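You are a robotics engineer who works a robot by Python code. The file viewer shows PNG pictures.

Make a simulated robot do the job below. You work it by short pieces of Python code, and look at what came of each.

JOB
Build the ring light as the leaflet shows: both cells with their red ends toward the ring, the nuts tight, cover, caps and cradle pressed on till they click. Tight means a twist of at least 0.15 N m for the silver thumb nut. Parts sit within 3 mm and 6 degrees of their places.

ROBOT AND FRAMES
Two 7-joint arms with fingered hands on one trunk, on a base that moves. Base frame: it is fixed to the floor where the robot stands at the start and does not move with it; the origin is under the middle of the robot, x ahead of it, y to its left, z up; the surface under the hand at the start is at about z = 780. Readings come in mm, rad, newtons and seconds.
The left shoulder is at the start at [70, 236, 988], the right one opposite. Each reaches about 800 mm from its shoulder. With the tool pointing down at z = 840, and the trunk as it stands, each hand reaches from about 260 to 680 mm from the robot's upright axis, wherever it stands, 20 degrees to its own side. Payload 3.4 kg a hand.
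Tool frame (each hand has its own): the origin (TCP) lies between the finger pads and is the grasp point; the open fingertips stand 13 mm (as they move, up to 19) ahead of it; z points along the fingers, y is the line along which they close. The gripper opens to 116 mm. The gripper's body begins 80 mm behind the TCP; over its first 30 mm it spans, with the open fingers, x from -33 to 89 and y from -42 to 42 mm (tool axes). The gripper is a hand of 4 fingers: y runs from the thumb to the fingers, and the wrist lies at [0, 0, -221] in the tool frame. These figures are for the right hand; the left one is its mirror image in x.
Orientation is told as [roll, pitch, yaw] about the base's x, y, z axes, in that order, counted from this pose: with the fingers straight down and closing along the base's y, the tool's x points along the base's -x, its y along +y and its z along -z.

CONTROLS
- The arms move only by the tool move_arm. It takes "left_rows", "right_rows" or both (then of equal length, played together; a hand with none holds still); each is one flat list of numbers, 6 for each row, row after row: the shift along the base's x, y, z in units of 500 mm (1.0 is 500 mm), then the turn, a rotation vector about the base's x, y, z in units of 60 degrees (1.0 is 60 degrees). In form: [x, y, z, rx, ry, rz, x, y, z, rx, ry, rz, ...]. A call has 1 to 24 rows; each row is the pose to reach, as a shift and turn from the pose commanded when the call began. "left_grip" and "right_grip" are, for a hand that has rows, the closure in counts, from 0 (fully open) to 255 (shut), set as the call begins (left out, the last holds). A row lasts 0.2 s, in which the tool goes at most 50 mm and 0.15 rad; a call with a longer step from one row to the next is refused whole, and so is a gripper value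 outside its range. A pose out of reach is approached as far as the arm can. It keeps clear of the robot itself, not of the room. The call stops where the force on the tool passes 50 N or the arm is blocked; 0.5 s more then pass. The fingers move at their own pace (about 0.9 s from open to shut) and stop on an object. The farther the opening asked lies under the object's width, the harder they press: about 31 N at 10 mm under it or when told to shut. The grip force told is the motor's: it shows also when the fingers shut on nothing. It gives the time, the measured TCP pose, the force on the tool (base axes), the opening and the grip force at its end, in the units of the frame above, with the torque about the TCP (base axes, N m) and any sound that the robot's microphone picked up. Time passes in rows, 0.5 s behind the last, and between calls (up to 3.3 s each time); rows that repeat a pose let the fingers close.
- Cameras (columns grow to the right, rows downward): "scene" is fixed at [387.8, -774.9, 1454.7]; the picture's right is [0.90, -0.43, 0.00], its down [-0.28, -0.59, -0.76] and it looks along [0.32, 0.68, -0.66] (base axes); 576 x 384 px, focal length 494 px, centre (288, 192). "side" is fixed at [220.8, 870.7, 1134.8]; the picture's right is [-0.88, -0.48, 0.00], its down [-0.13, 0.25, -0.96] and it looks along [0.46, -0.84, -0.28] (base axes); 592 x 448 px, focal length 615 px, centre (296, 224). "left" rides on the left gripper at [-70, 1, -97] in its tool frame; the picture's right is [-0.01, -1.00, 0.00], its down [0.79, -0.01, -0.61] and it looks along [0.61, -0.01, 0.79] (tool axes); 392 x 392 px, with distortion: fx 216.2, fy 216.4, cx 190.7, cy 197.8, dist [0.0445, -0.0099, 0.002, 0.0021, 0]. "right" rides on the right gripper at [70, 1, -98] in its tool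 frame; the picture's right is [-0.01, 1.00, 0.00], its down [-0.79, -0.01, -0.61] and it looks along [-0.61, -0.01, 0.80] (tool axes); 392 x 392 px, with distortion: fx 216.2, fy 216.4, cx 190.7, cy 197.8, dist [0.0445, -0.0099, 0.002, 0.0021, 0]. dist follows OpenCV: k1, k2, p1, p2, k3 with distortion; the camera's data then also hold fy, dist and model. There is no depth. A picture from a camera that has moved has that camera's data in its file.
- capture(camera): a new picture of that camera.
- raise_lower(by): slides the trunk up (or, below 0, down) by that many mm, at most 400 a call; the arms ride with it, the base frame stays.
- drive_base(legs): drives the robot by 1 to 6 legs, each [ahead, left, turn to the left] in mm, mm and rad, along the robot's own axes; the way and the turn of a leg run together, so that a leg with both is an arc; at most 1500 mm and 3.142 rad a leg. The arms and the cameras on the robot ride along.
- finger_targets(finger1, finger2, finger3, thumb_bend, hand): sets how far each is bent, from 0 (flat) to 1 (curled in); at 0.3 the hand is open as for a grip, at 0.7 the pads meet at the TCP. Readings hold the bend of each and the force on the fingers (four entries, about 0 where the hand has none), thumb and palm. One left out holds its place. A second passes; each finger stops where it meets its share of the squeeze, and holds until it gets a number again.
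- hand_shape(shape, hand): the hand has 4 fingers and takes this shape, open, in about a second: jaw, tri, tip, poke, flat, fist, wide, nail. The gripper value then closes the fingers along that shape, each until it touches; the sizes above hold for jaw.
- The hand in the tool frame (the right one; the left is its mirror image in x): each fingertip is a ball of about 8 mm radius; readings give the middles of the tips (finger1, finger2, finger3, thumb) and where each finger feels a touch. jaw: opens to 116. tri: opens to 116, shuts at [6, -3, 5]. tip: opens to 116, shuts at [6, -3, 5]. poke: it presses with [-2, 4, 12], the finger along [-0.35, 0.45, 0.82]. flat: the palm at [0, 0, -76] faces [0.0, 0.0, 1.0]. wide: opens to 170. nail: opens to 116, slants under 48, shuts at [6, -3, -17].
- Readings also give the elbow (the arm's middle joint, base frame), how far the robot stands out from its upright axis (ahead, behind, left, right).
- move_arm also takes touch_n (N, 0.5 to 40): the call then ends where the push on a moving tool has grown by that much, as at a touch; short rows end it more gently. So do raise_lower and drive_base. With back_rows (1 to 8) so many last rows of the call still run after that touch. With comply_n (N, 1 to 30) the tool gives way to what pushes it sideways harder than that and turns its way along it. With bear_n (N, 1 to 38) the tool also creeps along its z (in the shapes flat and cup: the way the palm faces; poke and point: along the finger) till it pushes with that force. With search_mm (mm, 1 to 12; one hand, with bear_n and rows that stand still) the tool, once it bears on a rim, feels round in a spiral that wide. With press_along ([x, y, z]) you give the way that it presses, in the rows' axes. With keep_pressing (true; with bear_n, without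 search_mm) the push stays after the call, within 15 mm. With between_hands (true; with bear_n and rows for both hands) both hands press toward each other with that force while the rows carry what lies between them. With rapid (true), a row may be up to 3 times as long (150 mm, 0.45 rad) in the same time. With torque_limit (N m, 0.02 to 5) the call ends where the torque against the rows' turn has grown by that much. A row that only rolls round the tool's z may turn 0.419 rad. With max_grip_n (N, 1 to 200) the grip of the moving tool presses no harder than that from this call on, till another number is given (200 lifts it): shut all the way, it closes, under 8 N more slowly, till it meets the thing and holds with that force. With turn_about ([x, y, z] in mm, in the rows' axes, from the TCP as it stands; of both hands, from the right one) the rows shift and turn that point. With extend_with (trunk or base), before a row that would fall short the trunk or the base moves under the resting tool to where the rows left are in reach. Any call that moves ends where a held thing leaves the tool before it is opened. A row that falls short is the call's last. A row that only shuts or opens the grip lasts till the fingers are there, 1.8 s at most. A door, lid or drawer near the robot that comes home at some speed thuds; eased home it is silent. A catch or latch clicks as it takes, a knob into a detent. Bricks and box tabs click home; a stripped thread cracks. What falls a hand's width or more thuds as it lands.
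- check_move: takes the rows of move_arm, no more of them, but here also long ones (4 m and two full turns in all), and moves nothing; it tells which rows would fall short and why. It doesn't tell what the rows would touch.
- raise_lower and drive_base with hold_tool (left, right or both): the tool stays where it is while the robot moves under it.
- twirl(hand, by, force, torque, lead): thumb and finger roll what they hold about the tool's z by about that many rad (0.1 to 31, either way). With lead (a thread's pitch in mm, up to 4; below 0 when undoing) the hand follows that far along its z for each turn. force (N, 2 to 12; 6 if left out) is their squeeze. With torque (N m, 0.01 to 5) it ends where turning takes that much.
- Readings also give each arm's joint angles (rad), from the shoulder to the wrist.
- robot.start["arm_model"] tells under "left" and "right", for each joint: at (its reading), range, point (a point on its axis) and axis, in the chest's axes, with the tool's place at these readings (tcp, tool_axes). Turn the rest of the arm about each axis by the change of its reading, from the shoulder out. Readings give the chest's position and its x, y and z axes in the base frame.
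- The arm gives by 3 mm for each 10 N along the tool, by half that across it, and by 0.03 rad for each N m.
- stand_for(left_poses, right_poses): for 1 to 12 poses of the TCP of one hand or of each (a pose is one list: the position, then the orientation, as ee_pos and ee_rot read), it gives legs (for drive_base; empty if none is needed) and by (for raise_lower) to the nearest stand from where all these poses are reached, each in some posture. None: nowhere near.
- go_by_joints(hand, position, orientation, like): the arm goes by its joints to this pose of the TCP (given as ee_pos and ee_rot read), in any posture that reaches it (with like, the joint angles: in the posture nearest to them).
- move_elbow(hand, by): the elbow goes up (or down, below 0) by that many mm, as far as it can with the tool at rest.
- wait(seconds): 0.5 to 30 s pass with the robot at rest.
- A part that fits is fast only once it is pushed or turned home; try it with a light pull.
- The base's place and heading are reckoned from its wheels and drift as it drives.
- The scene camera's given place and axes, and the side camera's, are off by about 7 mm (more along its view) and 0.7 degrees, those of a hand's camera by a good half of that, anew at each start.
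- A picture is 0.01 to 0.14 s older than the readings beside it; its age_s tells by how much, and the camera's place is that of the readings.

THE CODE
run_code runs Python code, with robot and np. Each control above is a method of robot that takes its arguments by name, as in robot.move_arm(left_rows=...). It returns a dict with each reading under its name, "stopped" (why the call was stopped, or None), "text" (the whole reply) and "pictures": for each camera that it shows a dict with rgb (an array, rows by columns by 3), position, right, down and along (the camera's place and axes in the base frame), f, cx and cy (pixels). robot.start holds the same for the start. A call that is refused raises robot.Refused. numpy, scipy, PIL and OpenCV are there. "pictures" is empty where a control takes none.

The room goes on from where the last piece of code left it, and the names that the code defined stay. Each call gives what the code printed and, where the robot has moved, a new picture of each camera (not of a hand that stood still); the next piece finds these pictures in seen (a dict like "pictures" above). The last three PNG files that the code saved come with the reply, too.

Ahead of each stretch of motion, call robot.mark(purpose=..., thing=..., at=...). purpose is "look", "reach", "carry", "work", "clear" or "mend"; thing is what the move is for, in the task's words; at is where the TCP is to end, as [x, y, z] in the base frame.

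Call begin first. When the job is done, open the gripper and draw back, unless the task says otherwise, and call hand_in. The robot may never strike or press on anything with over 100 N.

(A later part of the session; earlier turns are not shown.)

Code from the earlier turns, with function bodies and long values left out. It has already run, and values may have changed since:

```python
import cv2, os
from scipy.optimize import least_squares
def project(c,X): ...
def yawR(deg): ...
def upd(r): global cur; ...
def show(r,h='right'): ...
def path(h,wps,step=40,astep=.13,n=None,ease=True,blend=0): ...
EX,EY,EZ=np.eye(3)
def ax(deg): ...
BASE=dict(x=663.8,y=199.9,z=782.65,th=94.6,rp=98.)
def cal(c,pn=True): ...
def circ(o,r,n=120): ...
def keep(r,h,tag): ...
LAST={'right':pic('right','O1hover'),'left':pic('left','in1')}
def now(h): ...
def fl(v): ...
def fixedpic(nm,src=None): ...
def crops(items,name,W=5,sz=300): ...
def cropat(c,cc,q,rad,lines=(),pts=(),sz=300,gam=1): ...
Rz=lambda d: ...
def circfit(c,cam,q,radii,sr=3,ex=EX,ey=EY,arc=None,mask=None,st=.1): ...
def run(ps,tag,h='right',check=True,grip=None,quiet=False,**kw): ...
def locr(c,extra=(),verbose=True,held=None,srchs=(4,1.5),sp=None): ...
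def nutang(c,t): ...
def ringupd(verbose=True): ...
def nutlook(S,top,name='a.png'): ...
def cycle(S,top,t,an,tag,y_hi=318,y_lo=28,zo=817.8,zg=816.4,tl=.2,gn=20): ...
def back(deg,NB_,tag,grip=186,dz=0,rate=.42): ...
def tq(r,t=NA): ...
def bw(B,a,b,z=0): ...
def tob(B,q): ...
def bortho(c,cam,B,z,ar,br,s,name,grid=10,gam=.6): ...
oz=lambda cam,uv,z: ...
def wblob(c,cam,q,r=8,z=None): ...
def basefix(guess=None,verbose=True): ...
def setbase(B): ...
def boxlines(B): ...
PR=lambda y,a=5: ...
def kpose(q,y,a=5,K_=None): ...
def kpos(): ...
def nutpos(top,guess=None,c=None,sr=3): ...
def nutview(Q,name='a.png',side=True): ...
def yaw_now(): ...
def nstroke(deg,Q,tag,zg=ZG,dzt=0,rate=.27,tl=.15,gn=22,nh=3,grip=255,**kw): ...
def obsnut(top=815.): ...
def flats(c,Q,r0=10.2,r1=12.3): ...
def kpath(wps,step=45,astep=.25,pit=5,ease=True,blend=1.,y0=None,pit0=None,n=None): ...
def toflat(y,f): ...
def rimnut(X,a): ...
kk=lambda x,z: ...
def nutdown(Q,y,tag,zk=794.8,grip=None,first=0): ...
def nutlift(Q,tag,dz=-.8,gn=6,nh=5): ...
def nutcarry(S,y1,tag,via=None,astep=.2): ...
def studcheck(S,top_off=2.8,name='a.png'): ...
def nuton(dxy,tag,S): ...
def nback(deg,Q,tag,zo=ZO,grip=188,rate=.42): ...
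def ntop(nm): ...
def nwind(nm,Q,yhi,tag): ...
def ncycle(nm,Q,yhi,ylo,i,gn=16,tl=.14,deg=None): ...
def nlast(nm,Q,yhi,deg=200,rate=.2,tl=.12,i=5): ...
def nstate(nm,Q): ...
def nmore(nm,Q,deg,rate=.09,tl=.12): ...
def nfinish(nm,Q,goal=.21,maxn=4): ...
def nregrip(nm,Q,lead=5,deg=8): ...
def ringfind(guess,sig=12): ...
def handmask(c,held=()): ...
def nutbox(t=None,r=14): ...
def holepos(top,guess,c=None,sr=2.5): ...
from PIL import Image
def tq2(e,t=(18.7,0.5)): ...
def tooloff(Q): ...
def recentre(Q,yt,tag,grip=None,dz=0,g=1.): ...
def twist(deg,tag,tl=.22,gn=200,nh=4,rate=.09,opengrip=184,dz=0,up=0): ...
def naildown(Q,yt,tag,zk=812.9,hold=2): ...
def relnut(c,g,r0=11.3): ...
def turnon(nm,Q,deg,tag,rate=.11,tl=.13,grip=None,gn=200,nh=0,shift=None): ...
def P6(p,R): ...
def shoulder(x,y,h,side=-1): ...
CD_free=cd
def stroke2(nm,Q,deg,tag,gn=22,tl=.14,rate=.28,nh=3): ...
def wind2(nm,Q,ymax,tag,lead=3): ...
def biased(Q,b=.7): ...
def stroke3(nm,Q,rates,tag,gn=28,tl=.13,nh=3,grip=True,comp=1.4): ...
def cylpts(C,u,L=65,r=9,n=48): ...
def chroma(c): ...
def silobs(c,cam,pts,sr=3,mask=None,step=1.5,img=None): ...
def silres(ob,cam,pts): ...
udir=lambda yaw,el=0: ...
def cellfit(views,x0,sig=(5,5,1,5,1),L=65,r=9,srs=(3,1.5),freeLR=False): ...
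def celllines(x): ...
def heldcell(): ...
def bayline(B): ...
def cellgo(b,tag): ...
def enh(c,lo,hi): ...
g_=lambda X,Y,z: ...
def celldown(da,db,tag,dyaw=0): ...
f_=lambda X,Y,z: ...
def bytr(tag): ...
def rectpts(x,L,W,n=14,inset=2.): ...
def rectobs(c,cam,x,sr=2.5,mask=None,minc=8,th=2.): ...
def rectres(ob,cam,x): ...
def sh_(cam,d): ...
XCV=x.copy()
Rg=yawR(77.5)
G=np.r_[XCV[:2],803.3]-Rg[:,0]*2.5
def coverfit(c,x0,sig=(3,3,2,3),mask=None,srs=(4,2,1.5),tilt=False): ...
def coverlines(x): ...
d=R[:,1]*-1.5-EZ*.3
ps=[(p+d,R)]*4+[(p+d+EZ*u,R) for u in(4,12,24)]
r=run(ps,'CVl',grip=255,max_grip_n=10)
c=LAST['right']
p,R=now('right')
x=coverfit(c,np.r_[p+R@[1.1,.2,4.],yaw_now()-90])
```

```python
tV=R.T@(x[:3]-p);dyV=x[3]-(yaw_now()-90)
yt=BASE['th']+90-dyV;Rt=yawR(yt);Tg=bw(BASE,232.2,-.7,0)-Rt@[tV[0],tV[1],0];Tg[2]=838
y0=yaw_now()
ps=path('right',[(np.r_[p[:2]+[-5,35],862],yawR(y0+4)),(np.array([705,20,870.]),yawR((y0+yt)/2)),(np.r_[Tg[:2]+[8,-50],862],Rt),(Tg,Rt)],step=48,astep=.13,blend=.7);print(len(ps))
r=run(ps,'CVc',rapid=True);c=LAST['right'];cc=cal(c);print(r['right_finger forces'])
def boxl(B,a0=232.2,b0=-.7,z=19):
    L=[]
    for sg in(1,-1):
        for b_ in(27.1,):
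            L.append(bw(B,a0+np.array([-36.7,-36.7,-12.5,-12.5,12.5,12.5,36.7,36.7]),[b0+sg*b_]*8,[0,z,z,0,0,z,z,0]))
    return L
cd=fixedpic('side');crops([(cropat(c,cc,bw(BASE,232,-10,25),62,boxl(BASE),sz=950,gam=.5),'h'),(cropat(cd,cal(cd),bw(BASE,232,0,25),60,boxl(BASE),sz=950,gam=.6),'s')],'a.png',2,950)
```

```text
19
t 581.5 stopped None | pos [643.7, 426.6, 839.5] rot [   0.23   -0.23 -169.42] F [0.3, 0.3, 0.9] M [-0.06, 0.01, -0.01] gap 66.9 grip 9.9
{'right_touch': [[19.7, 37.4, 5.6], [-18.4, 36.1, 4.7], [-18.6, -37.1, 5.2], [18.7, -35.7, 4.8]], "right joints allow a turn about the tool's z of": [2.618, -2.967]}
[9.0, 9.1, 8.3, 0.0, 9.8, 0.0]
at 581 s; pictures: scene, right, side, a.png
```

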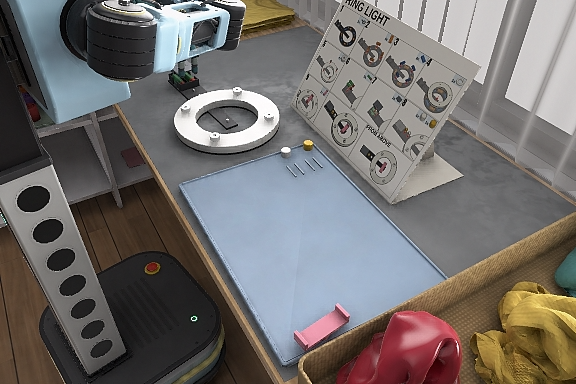

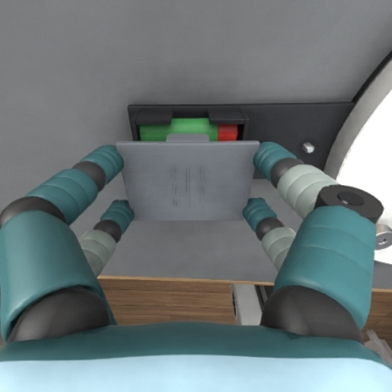

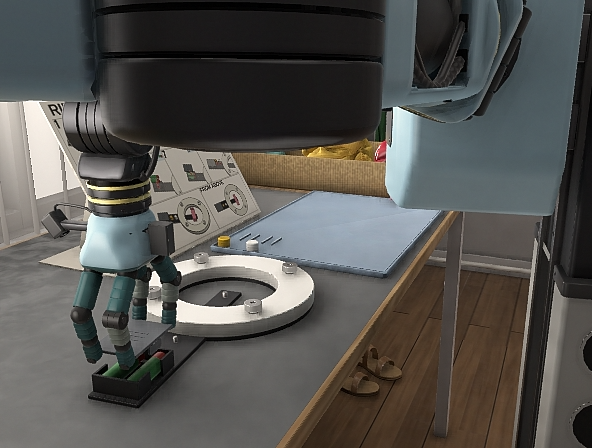

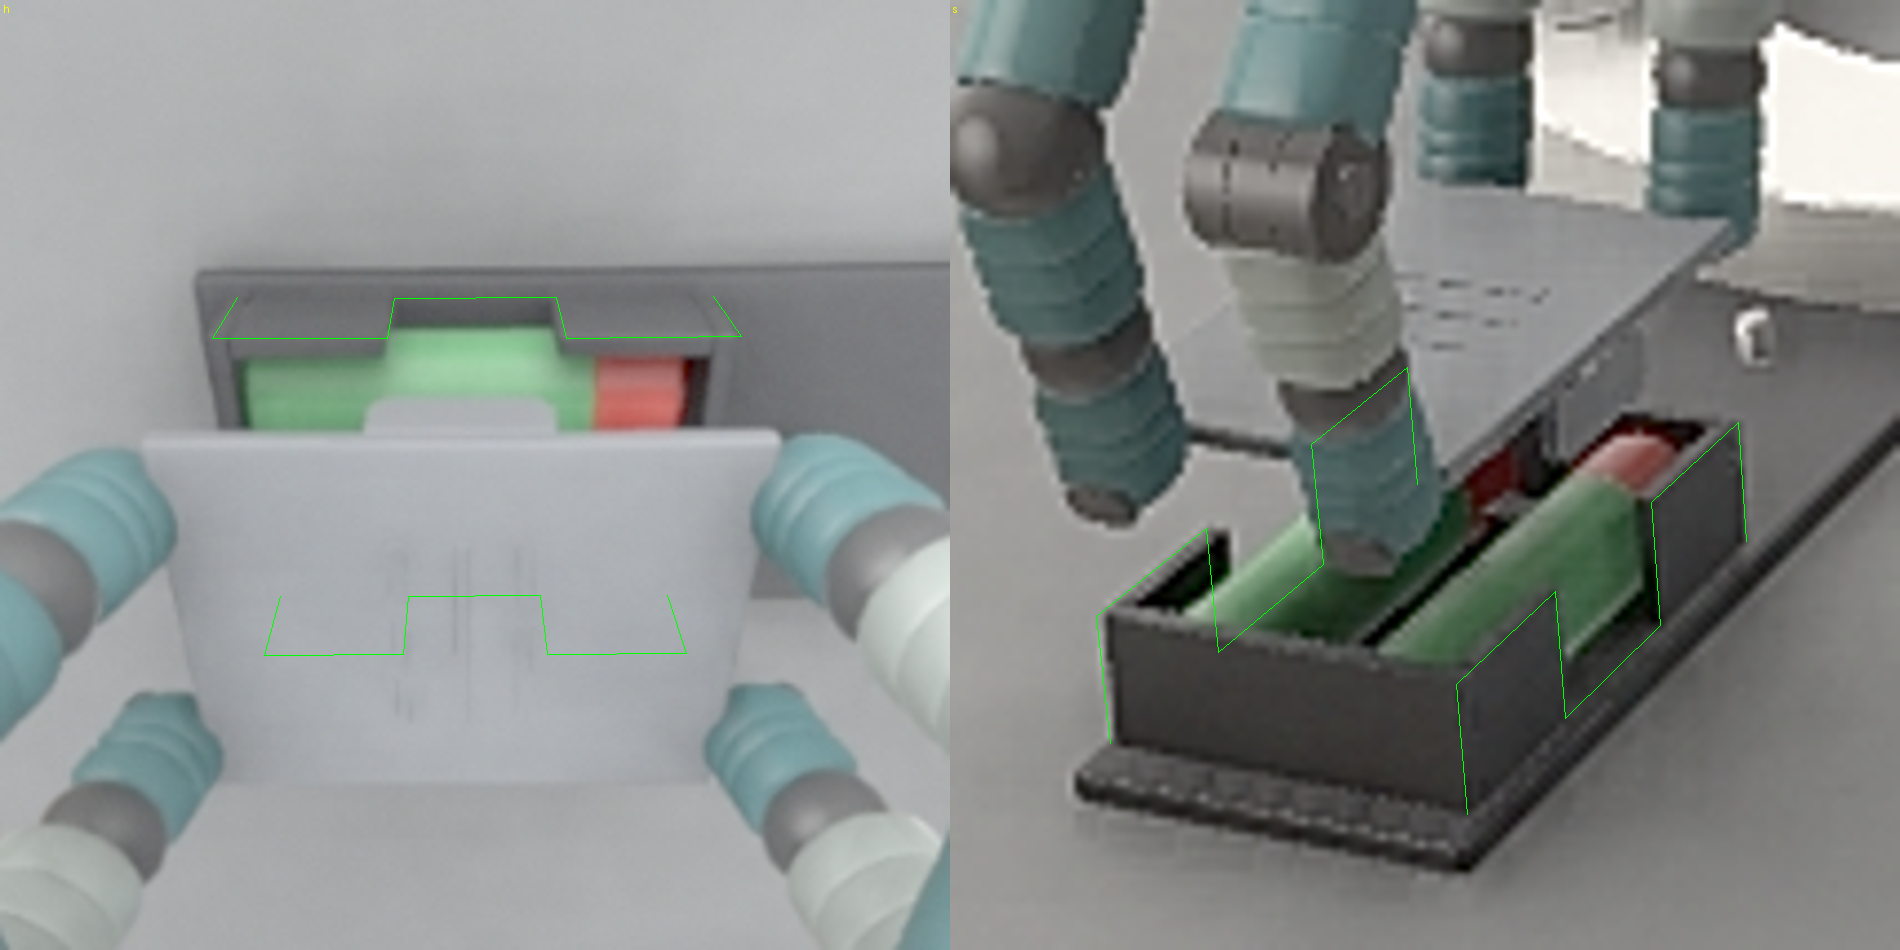

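```python
Image.fromarray(enh(c,15,170)['rgb'][95:155,105:275]).resize((1870,660),Image.BICUBIC).save('a.png')
p,R=now('right');print(tob(BASE,p+R@tV),yaw_now()-90+dyV-BASE['th'])
cd=fixedpic('side');xx=np.r_[p+R@tV,yaw_now()-90+dyV,73.5,54.2]
e1,e2=ax(xx[3]);tabs=[np.array([xx[:3]+e1*a+e2*s*27.1+EZ*z for a,z in((-11.2,-2),(-11.2,-12),(11.2,-12),(11.2,-2))]) for s in(1,-1)]
cropat(cd,cal(cd),xx[:3]-EZ*10,52,coverlines(xx)+tabs+boxl(BASE,b0=0),sz=1100,gam=.6).save('b.png')
```

```text
[234.4    0.86  50.2 ] -359.8066452003914
at 581 s; pictures: a.png, b.png
```

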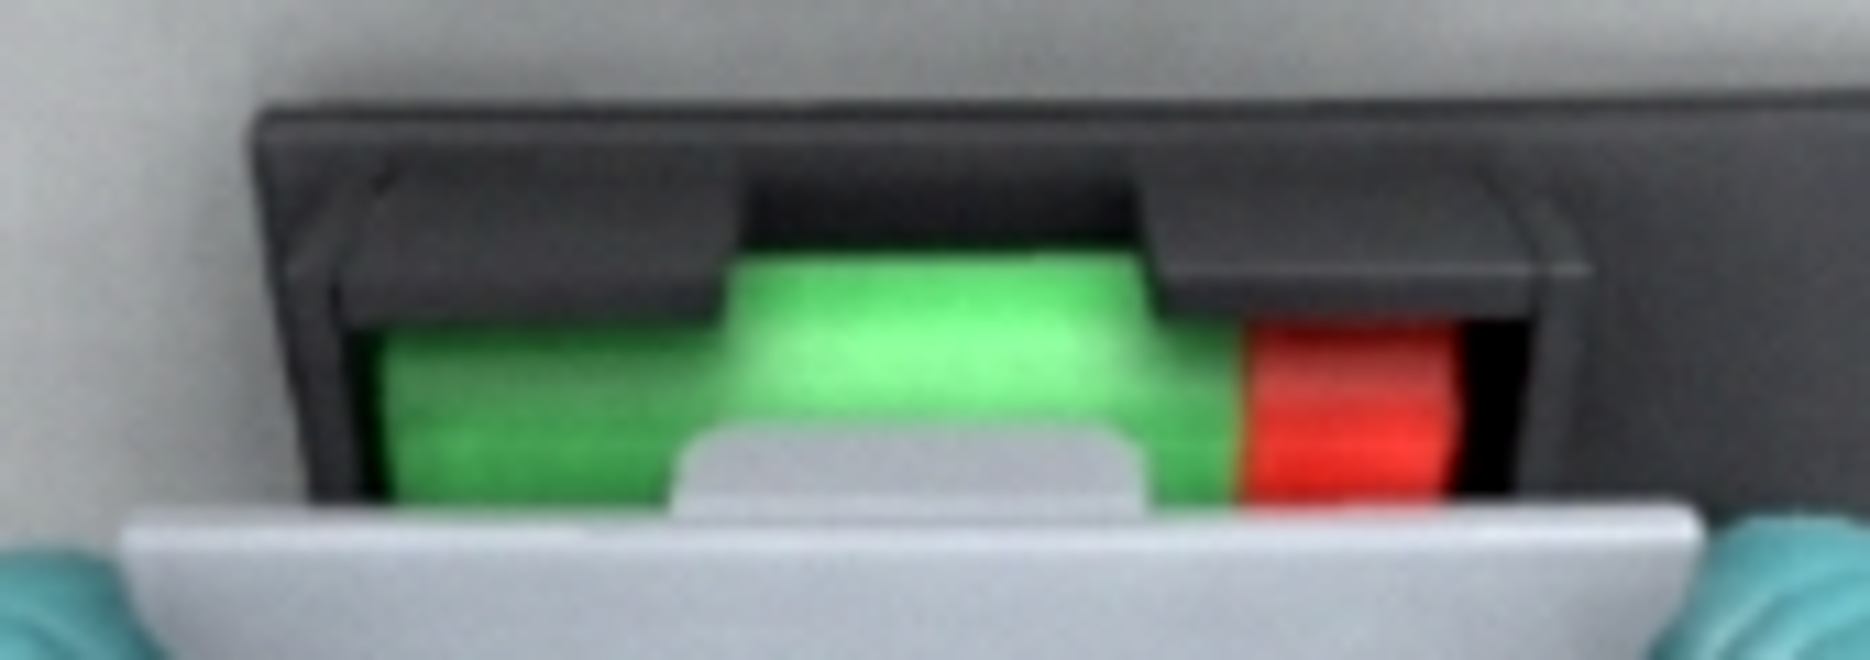

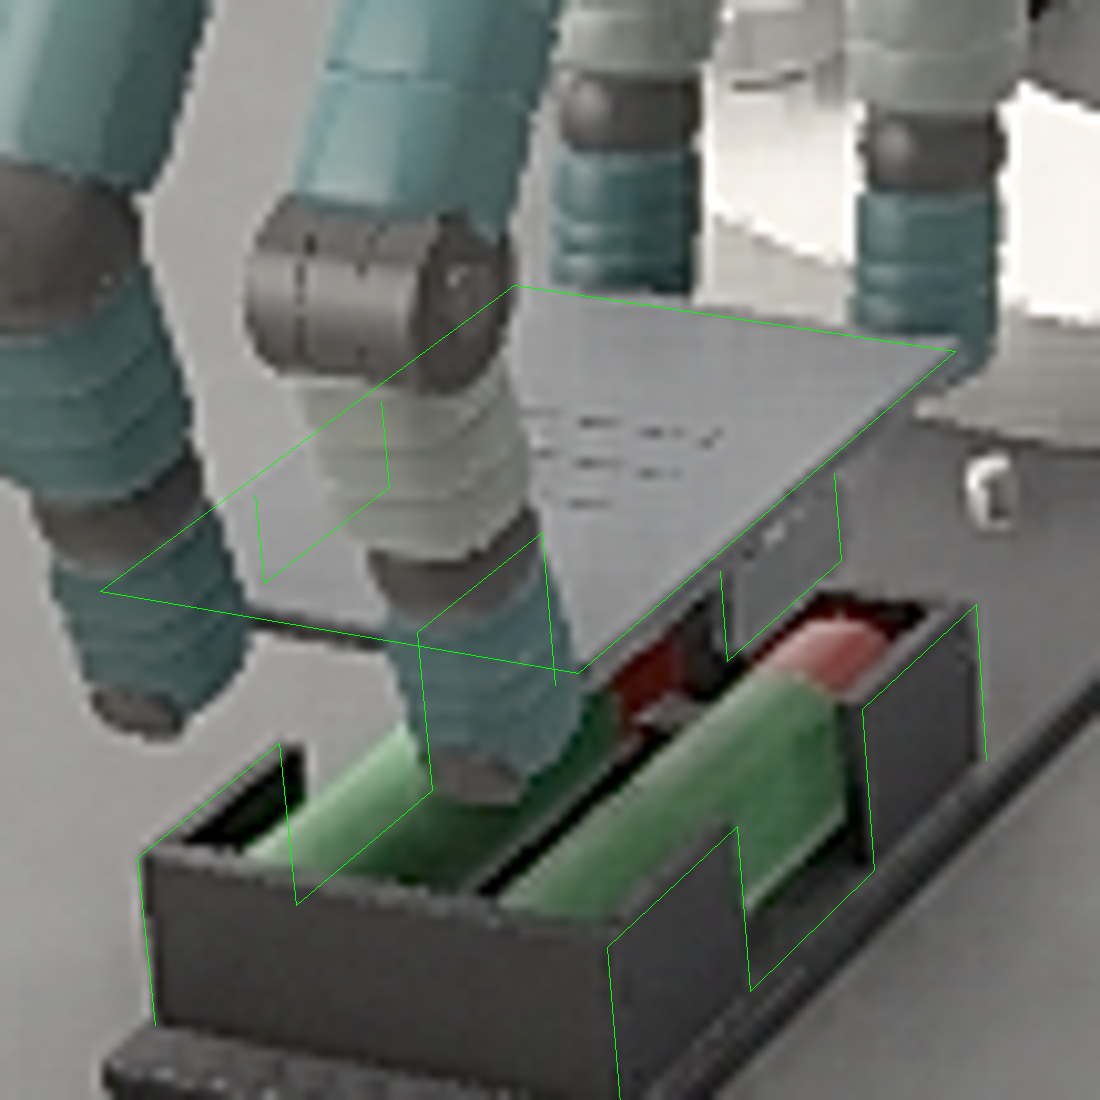

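```python
f_=lambda X,Y,z:tob(BASE,oz(cc,np.array([105+X/11-.5,95+Y/11-.5]),BASE['z']+z))
zc=50.2
for n_,X,Y,z in[('open L top',722,300,19),('open R top',1158,300,19),('wall out R',1592,269,19),('wall out mid',1250,270,19),('wall in R',1400,320,19),('wall in L',500,324,19),('corner L',285,274,19),('open L bot',745,175,0),('open R bot',1133,170,0),('plate edge',900,118,0),('plate edge R',1800,104,0),('cover L',122,530,zc),('cover R',1704,530,zc),('cover mid top',910,540,zc),('cover mid bottom',910,513,zc-2.2),('tab L',672,505,zc-3),('tab R',1148,505,zc-3),('tab bottom',910,424,zc-12.2)]:print(n_,f_(X,Y,z))
```

```text
open L top [245.14 -26.58  19.  ]
open R top [220.51 -26.51  19.  ]
wall out R [196.31 -28.06  19.  ]
wall out mid [215.45 -28.15  19.  ]
wall in R [206.69 -25.31  19.  ]
wall in L [257.78 -25.22  19.  ]
corner L [269.43 -27.96  19.  ]
open L bot [244.82 -27.96   0.  ]
open R bot [220.64 -28.21   0.  ]
plate edge [235.13 -31.3    0.  ]
plate edge R [180.07 -31.74   0.  ]
cover L [270.72 -26.39  50.2 ]
cover R [197.78 -26.15  50.2 ]
cover mid top [234.5  -25.89  50.2 ]
cover mid bottom [234.5  -26.27  48.  ]
tab L [245.74 -26.35  47.2 ]
tab R [223.24 -26.28  47.2 ]
tab bottom [234.51 -26.71  38.  ]
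at 581 s; pictures: none, as the robot has not moved
```

```python
p,R=now('right');e1,e2=ax(BASE['th']);d=e1*-1.55+e2*-1.65;R2=Rz(.35)@R
ps=[(np.r_[(p+d)[:2],z],R2) for z in(834,829,825,822,820,818,816,814,812,810,808,806)]
r=run(ps,'CVe',touch_n=4);c=LAST['right'];cc=cal(c);print(r['right_finger forces'],r['right_fingertips'],now('right')[0])
cd=fixedpic('side');crops([(cropat(c,cc,bw(BASE,232,-10,20),55,[],sz=900,gam=.5),'h'),(cropat(cd,cal(cd),bw(BASE,232,0,20),55,[],sz=900,gam=.6),'s')],'a.png',2,900)
```

```text
t 584.3 stopped stopped in row 11 (right hand): the force on the tool changed by as much as was asked; the commanded pose now lies on the row's line, as far along as the tool got | pos [645.7, 424.4, 812.9] rot [   0.11   -0.17 -169.48] F [-1.8, -1.1, -0.5] M [-0.03, 0.03, -0.02] gap 66.7 grip 10.0
{'right_touch': [[18.5, 37.7, 4.8], [-17.8, 37.7, 5.2], [-18.8, -36.5, 5.0], [19.0, -35.7, 3.8]], "right joints allow a turn about the tool's z of": [2.793, -2.967], 'heard': 'snap', 'stopped in row 11 (right hand)': "the force on the tool changed by as much as was asked; the commanded pose now lies on the row's line, as far along as the tool got"}
[9.4, 9.5, 8.3, 0.0, 9.1, 0.0] [[19.0, 43.4, 4.8], [-19.8, 42.0, 4.0], [-18.9, -41.9, 4.6], [18.7, -40.8, 3.8]] [648.92 425.61 811.86]
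at 584 s; pictures: scene, right, side, a.png
```

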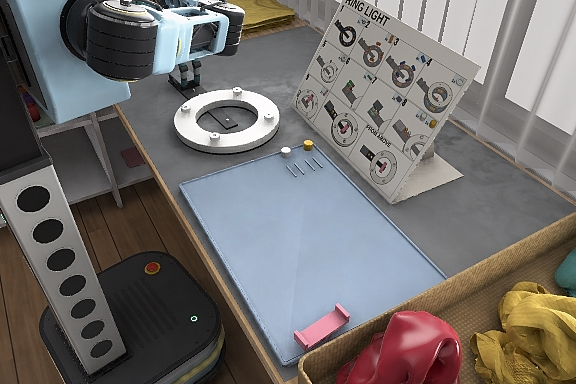

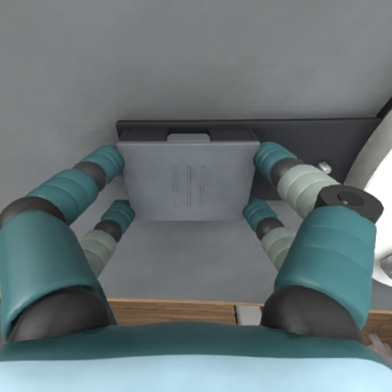

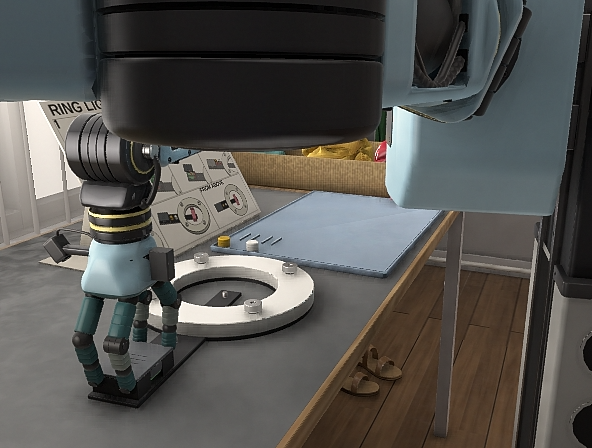

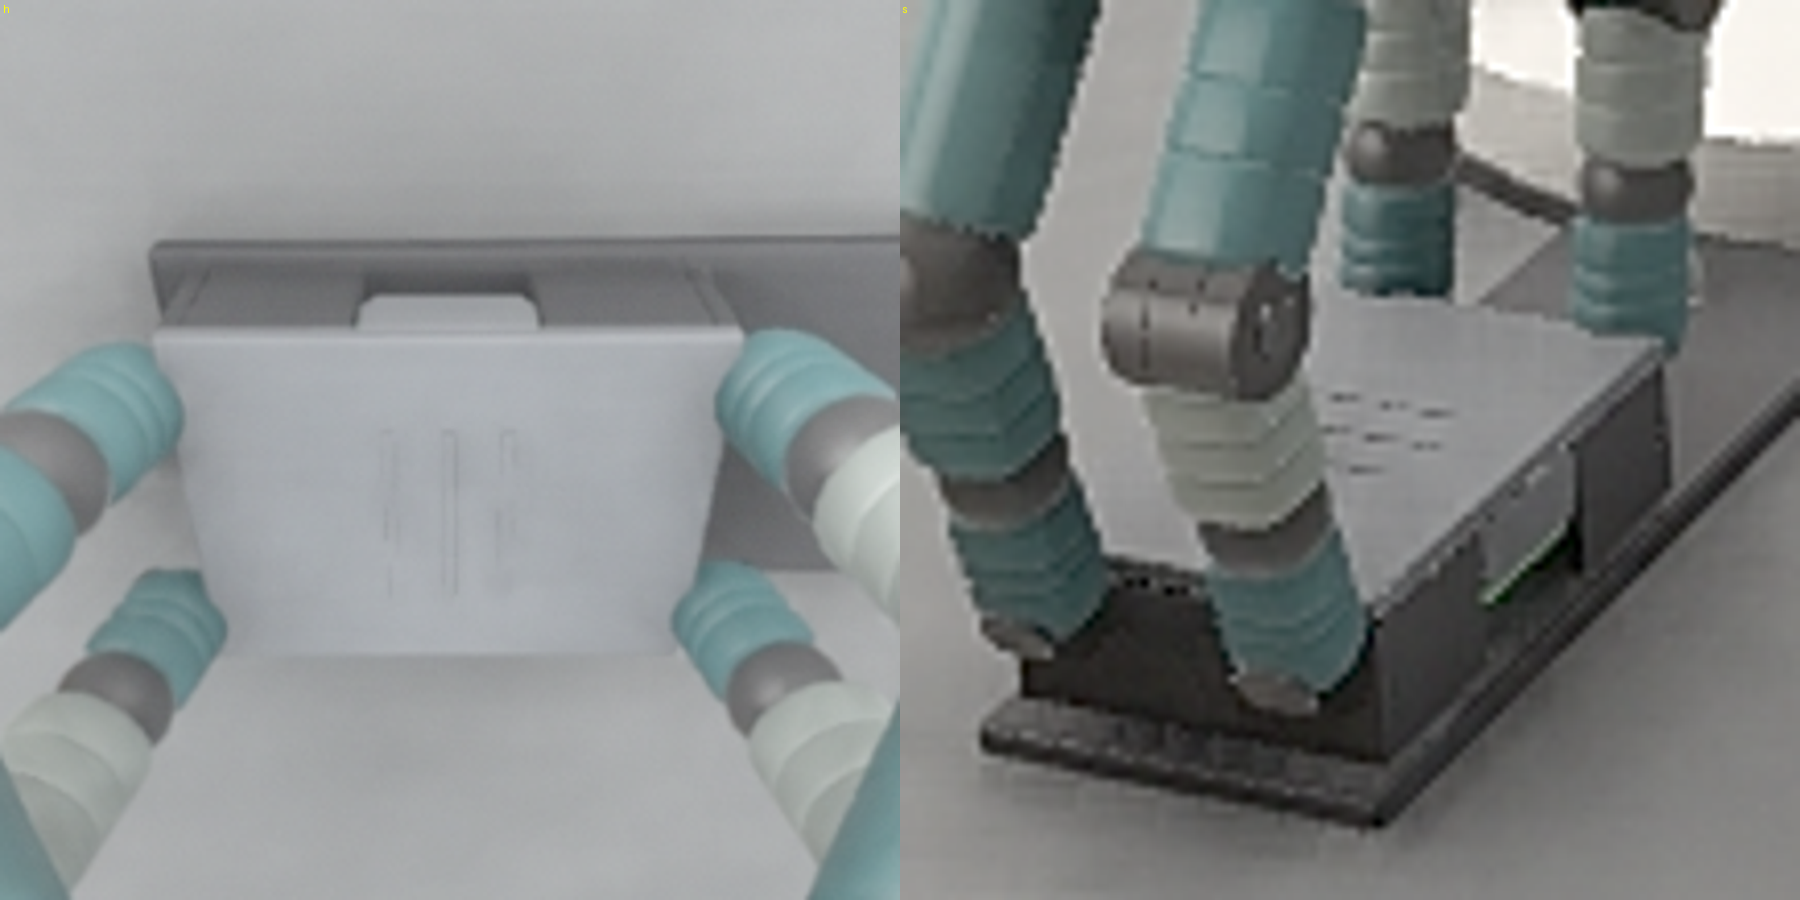

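```python
p,R=now('right');robot.mark(purpose='work',thing='cover',at=fl(p-EZ*2))
r=run([(p-EZ*2.5,R),(p-EZ*5,R),(p-EZ*5,R)],'CVp');cd1=fixedpic('side')
p1,_=now('right');r=upd(robot.move_arm(right_rows=[0,0,4/500,0,0,0]+[0,0,7.5/500,0,0,0]*3));keep(r,'right','CVq');show(r);print({k_:v for k_,v in r.items() if k_ in('right_mean force','heard')},now('right')[0])
cd=fixedpic('side');crops([(cropat(v,cal(v),bw(BASE,232,0,15),55,[],sz=900,gam=.6),'s') for v in(cd1,cd)],'a.png',2,900)
```

```text
t 584.9 stopped None | pos [645.1, 424.9, 811.3] rot [   0.06   -0.29 -169.6 ] F [-0.2, -2.2, 9.7] M [-0.09, 0.02, -0.01] gap 66.4 grip 10.0
{'right_touch': [[19.3, 37.8, 5.4], [-18.4, 37.1, 5.0], [-18.5, -35.5, 4.6], [19.0, -35.5, 4.2]], "right joints allow a turn about the tool's z of": [2.618, -2.967]}
t 586.1 stopped None | pos [645.6, 424.6, 813.9] rot [   0.17   -0.34 -169.42] F [-0.2, -0.1, -4.1] M [0.0, 0.03, -0.1] gap 66.5 grip 9.6
{'right_mean force': [-0.06, -1.47, -4.14]} [649.06 425.36 812.47]
at 586 s; pictures: scene, side, a.png
```

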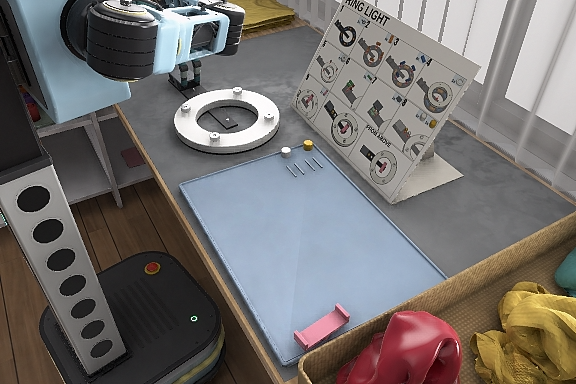

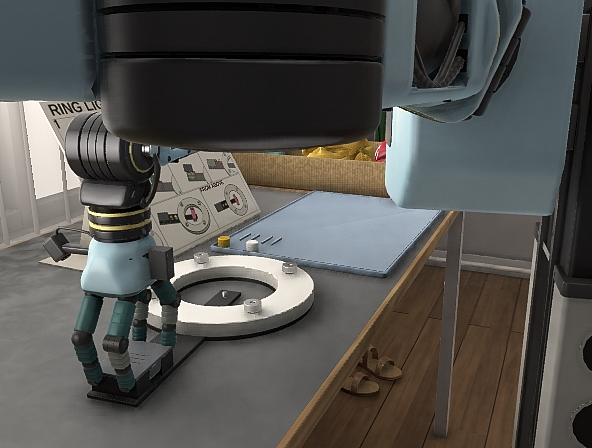

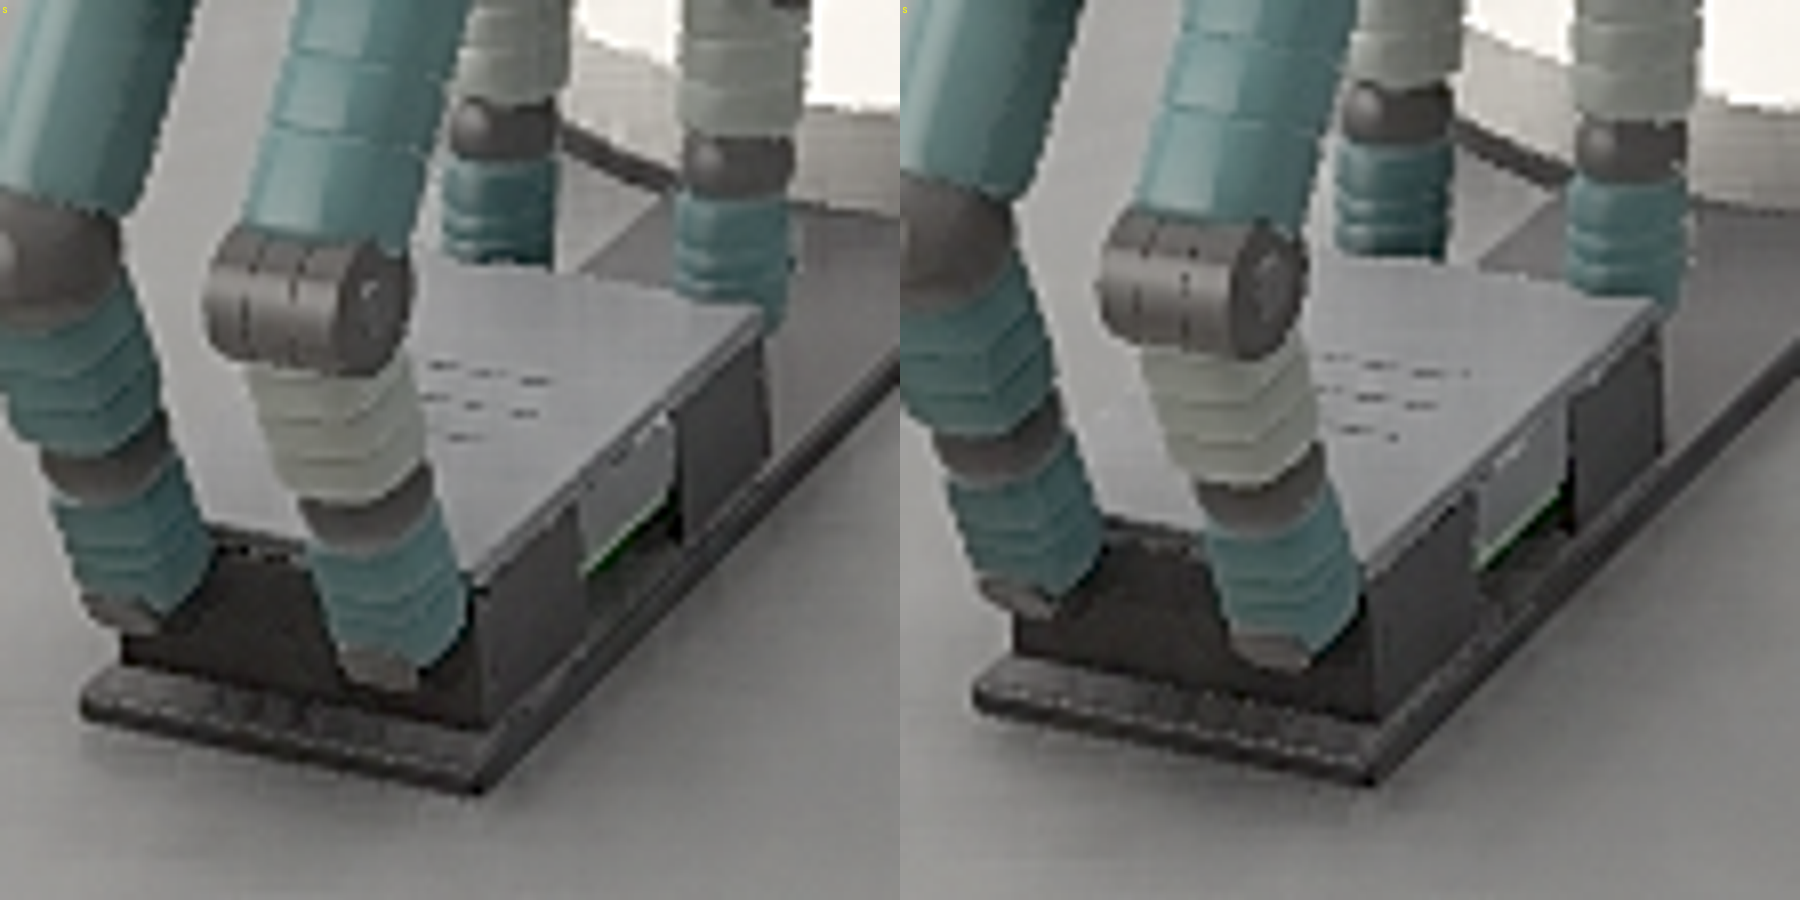

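```python
def capmodel(x,r=10.,h=16.,ch=1.):
    return [circ([x[0],x[1],x[2]],r-ch,32),circ([x[0],x[1],x[2]-ch],r,32),circ([x[0],x[1],x[2]-h],r,32)]
vs=[bytr(t) for t in('C1b','C2d','C1l','C2l')]+[fixedpic('side'),fixedpic('scene')];cams_=[cal(v) for v in vs]
def yel(c):
    g=np.asarray(c['rgb']).astype(np.float32)+8;return ((g[...,0]+g[...,1])/2-g[...,2])/g.sum(2)*250
x=np.r_[812,13.5,803.3,10,np.zeros(3*len(vs))]
f=lambda x:np.vstack(capmodel(x,x[3],x[2]-787.3))
for sr in(4,2,1.5):
    obs=[silobs(v,sh_(cm,x[4+3*i:7+3*i]),f(x),sr,handmask(v) if v['hand']=='right' else None,img=yel(v),step=1.2) for i,(v,cm) in enumerate(zip(vs,cams_))]
    x=least_squares(lambda x:np.concatenate([silres(o,sh_(cm,x[4+3*i:7+3*i]),f(x))/.6 for i,(o,cm) in enumerate(zip(obs,cams_)) if len(o)]+[x[4:]/.8]),x,loss='soft_l1').x
print(x[:4],x[4:].reshape(-1,3),[len(o) for o in obs]);YC=x[:3].copy();RC=x[3];HC=x[2]-787.3
it=[]
for i,(v,cm) in enumerate(zip(vs,cams_)):
    cm=sh_(cm,x[4+3*i:7+3*i]);it.append((cropat(v,cm,YC-EZ*8,18,capmodel(YC,RC,HC),sz=330),v['tag']))
WC=[]
for i,(v,cm) in enumerate(zip(vs,cams_)):
    cm=sh_(cm,x[4+3*i:7+3*i]);w=circfit(v,cm,np.r_[757,11,YC[2]],[(RC-.7,1)],sr=4,st=.125)[0];WC.append(w);it.append((cropat(v,cm,w-EZ*8,18,capmodel(w,RC,HC),sz=330),v['tag']))
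print(np.array(WC));crops(it,'a.png',6,330)
v=bytr('C1e');cm=cal(v);it=[(cropat(v,cm,bw(BASE,177,-1,4),12,[],sz=450,gam=.6),'')];v=bytr('CVc');it.append((cropat(v,cal(v),bw(BASE,177,-1,4),12,[],sz=450,gam=.6),''))
it+=[(cropat(CD_free,cal(CD_free),bw(BASE,170,-1,4),25,[],sz=450,gam=.6),'')];v=bytr('C2c');it.append((cropat(v,cal(v),bw(BASE,160,-1,4),25,[],sz=450,gam=.6),''));crops(it,'b.png',4,450)
```

```text
[812.56  15.5  803.78  10.  ] [[ 0.3   0.06  0.25]
 [-0.28  0.13  0.34]
 [-0.62 -0.4  -0.66]
 [ 0.58  0.01  0.01]
 [ 0.19  0.45 -1.08]
 [-0.18 -0.24 -0.56]] [63, 82, 3, 19, 33, 29]
[[756.38  12.   803.78]
 [757.12  11.62 803.78]
 [756.5   12.   803.78]
 [752.5   10.5  803.78]
 [753.5   15.5  803.78]
 [754.88   9.38 803.78]]
at 586 s; pictures: a.png, b.png
```

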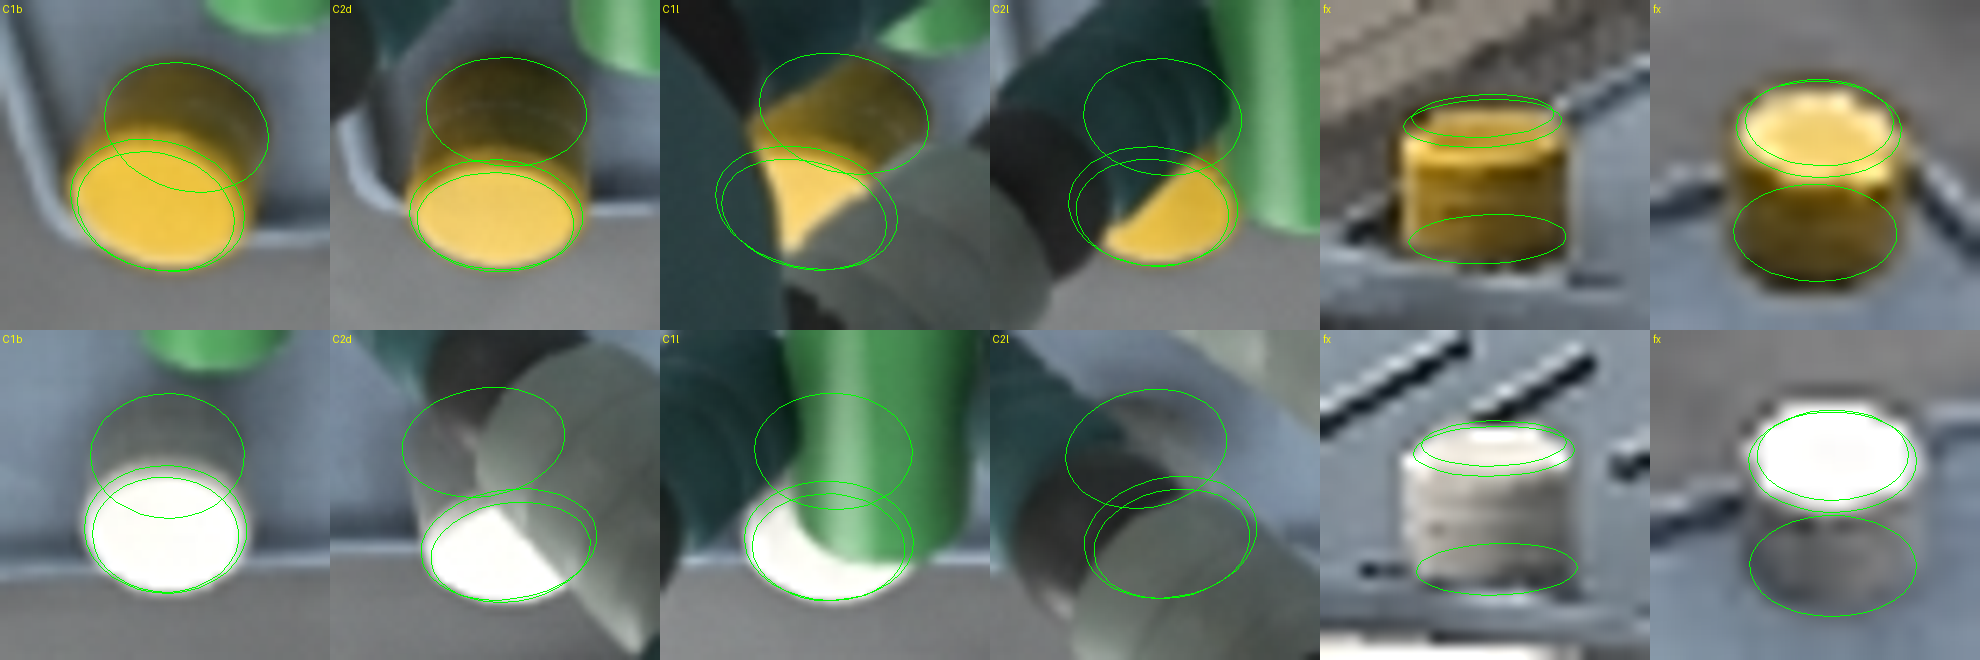

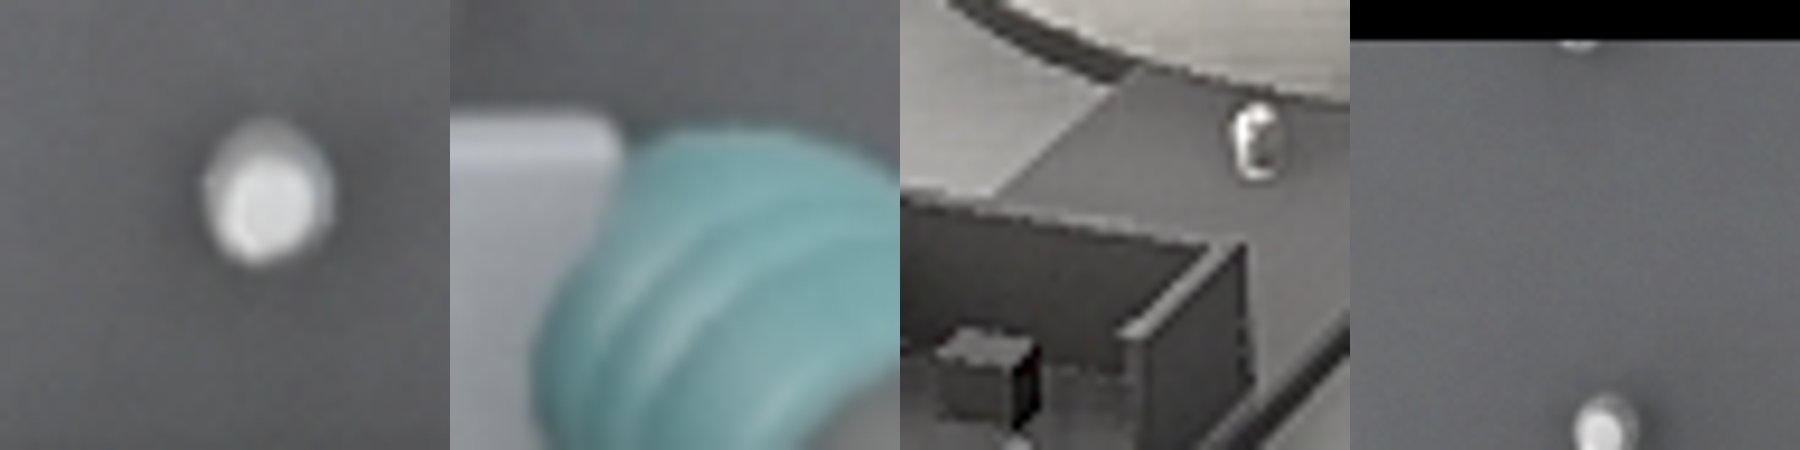

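```python
p,R=now('right');robot.mark(purpose='clear',thing='cover',at=fl(p+EZ*30))
r=run([(p-EZ*2.5,R),(p-EZ*2,R),(p+EZ*8,R),(p+EZ*28,R)],'CVr',grip=68,quiet=True);cdv=fixedpic('side')
K=np.array([18.8,.5,4.2]);PIT=30;WCp=np.array([756.6,11.7,803.5]);YCp=np.array([812.6,15.2,803.5])
k=kpos();y0=yaw_now()%360
ps=kpath([(np.r_[k[:2]+[6,-45],862],y0-12),(np.r_[WCp[:2]+[-6,40],858],95),(np.r_[WCp[:2],830],92)],step=40,astep=.13,pit=PIT,pit0=PIT,blend=.7,y0=y0)
# blend the lean in over the first rows
ps2=[]
for i,(q,Rq) in enumerate(ps):
    a=PIT*min(1,(i+1)/9);kk=q+Rq@K;yy=np.degrees(np.arctan2(-Rq[0,1],Rq[1,1]));ps2.append(kpose(kk,yy,a))
robot.mark(purpose='reach',thing='white cap',at=fl(kpose(WCp-EZ*2.8,92,PIT)[0]));print(len(ps2))
r=run(ps2,'Wa',grip=184,rapid=True);c=LAST['right'];cc=cal(c)
def cappos(top,guess,sr=3,c=None):
    c=LAST['right'] if c is None else c;return circfit(c,cal(c),np.r_[guess[:2],top],[(9.2,1)],sr=sr,mask=handmask(c),st=.125)[0]
W=cappos(803.5,WCp,4);print(W,kpos(),yaw_now())
crops([(cropat(c,cc,W-EZ*6,22,capmodel(W,10.5,16.2,1.5),sz=700),'w'),(cropat(cdv,cal(cdv),bw(BASE,232,0,15),55,[],sz=700,gam=.6),'cover')],'a.png',2,700)
```

```text
16
t 592.6 stopped None | pos [755.2, 23.6, 844.1] rot [  0.17 -30.14  91.85] F [0.2, -0.1, -0.3] M [0.0, 0.0, -0.01] gap 31.4 grip 0.1
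{"right joints allow a turn about the tool's z of": [2.269, -3.665]}
[756.98   9.95 803.5 ] [757.38  11.29 828.18] 91.96211976835168
at 593 s; pictures: scene, right, side, a.png
```

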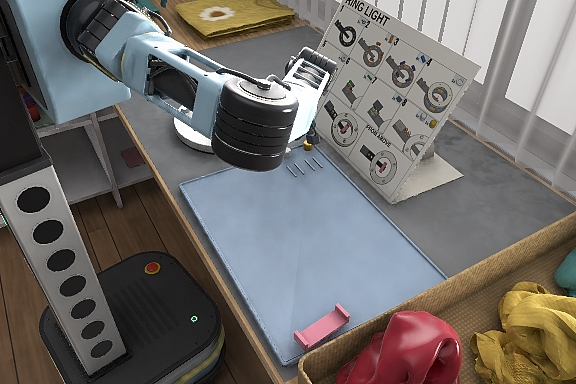

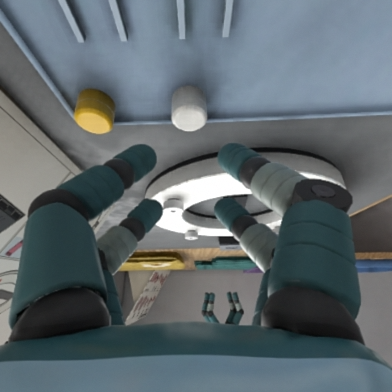

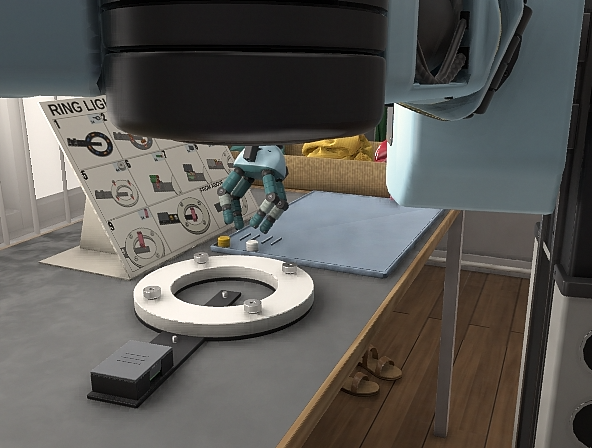

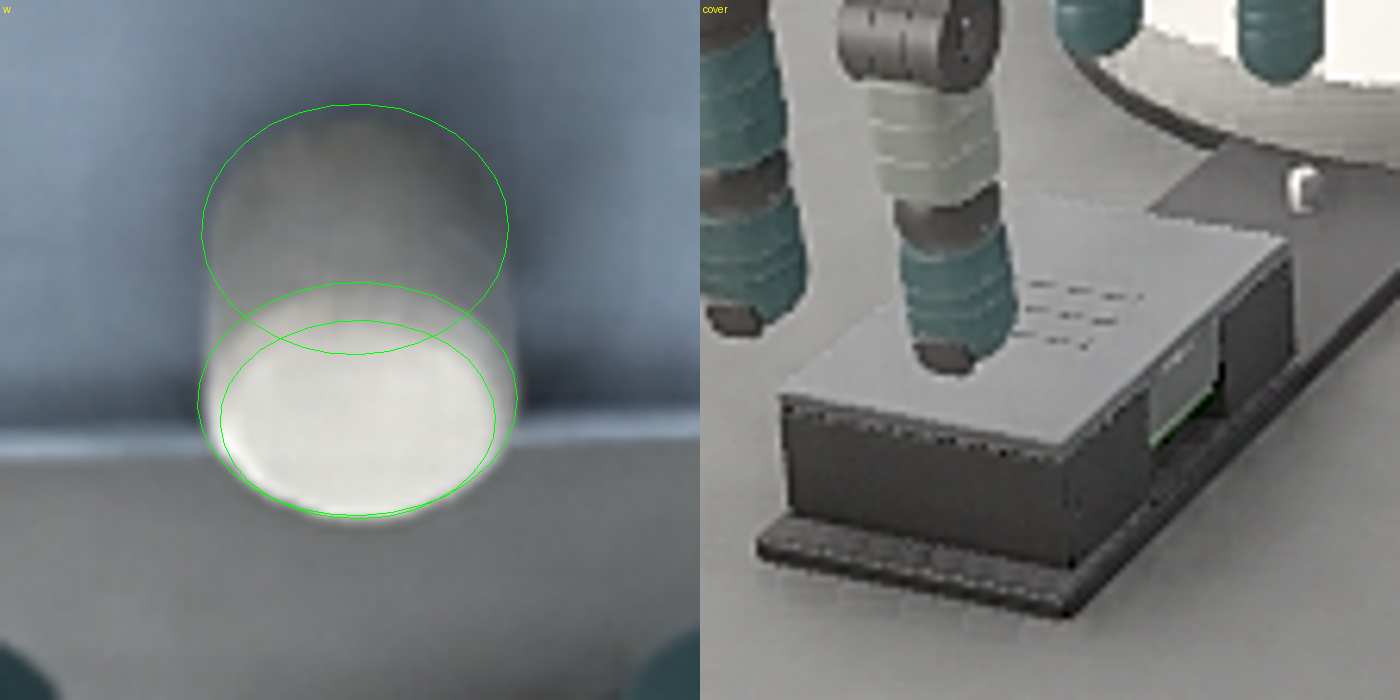

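```python
c=LAST['right'];c['held']=[];locr(c);W=cappos(803.5,WCp,4);print(W,kpos())
def capdown(W,tag,zk=800.5):
    k=kpos();y=yaw_now();zs=[z for z in(824,817,811,806,802.5) if z<k[2]-3]+[zk]
    ps=[kpose(np.r_[k[:2]+(W[:2]-k[:2])*min(1,(i+1)/2),z],y,PIT) for i,z in enumerate(zs)]
    r=run(ps,tag);c=LAST['right'];c['held']=[nutbox()];locr(c);Wn=cappos(803.5,W);print(Wn,kpos(),'off',(Wn-kpos())[:2],project(cal(c),Wn))
    cd=fixedpic('side');crops([(cropat(c,cal(c),Wn-EZ*6,25,capmodel(Wn,10.5,16.2,1.5),sz=700),'w'),(cropat(cd,cal(cd),Wn-EZ*6,35,capmodel(Wn,10.5,16.2,1.5),sz=700),'s')],'a.png',2,700);return Wn
W=capdown(np.r_[(W[:2]+WCp[:2])/2,803.5],'Wd')
```

```text
Wa 49 rms 0.14 [-1.44  0.3   0.95  0.   -0.01  0.01] bias 0.03
[755.48  11.45 803.5 ] [755.93  11.6  829.15]
t 594.3 stopped None | pos [753.5, 24.7, 813.2] rot [ -0.11 -29.91  92.02] F [-0.2, 0.5, -0.6] M [0.01, -0.01, 0.02] gap 31.4 grip 0.0
{"right joints allow a turn about the tool's z of": [2.269, -3.665]}
Wd 55 rms 0.29 [-0.58  0.5   0.51 -0.01 -0.01  0.  ] bias 0.15
[755.41  10.82 803.5 ] [755.7   11.34 799.68] off [-0.29 -0.51] [188.69 164.09]
at 594 s; pictures: scene, right, side, a.png
```

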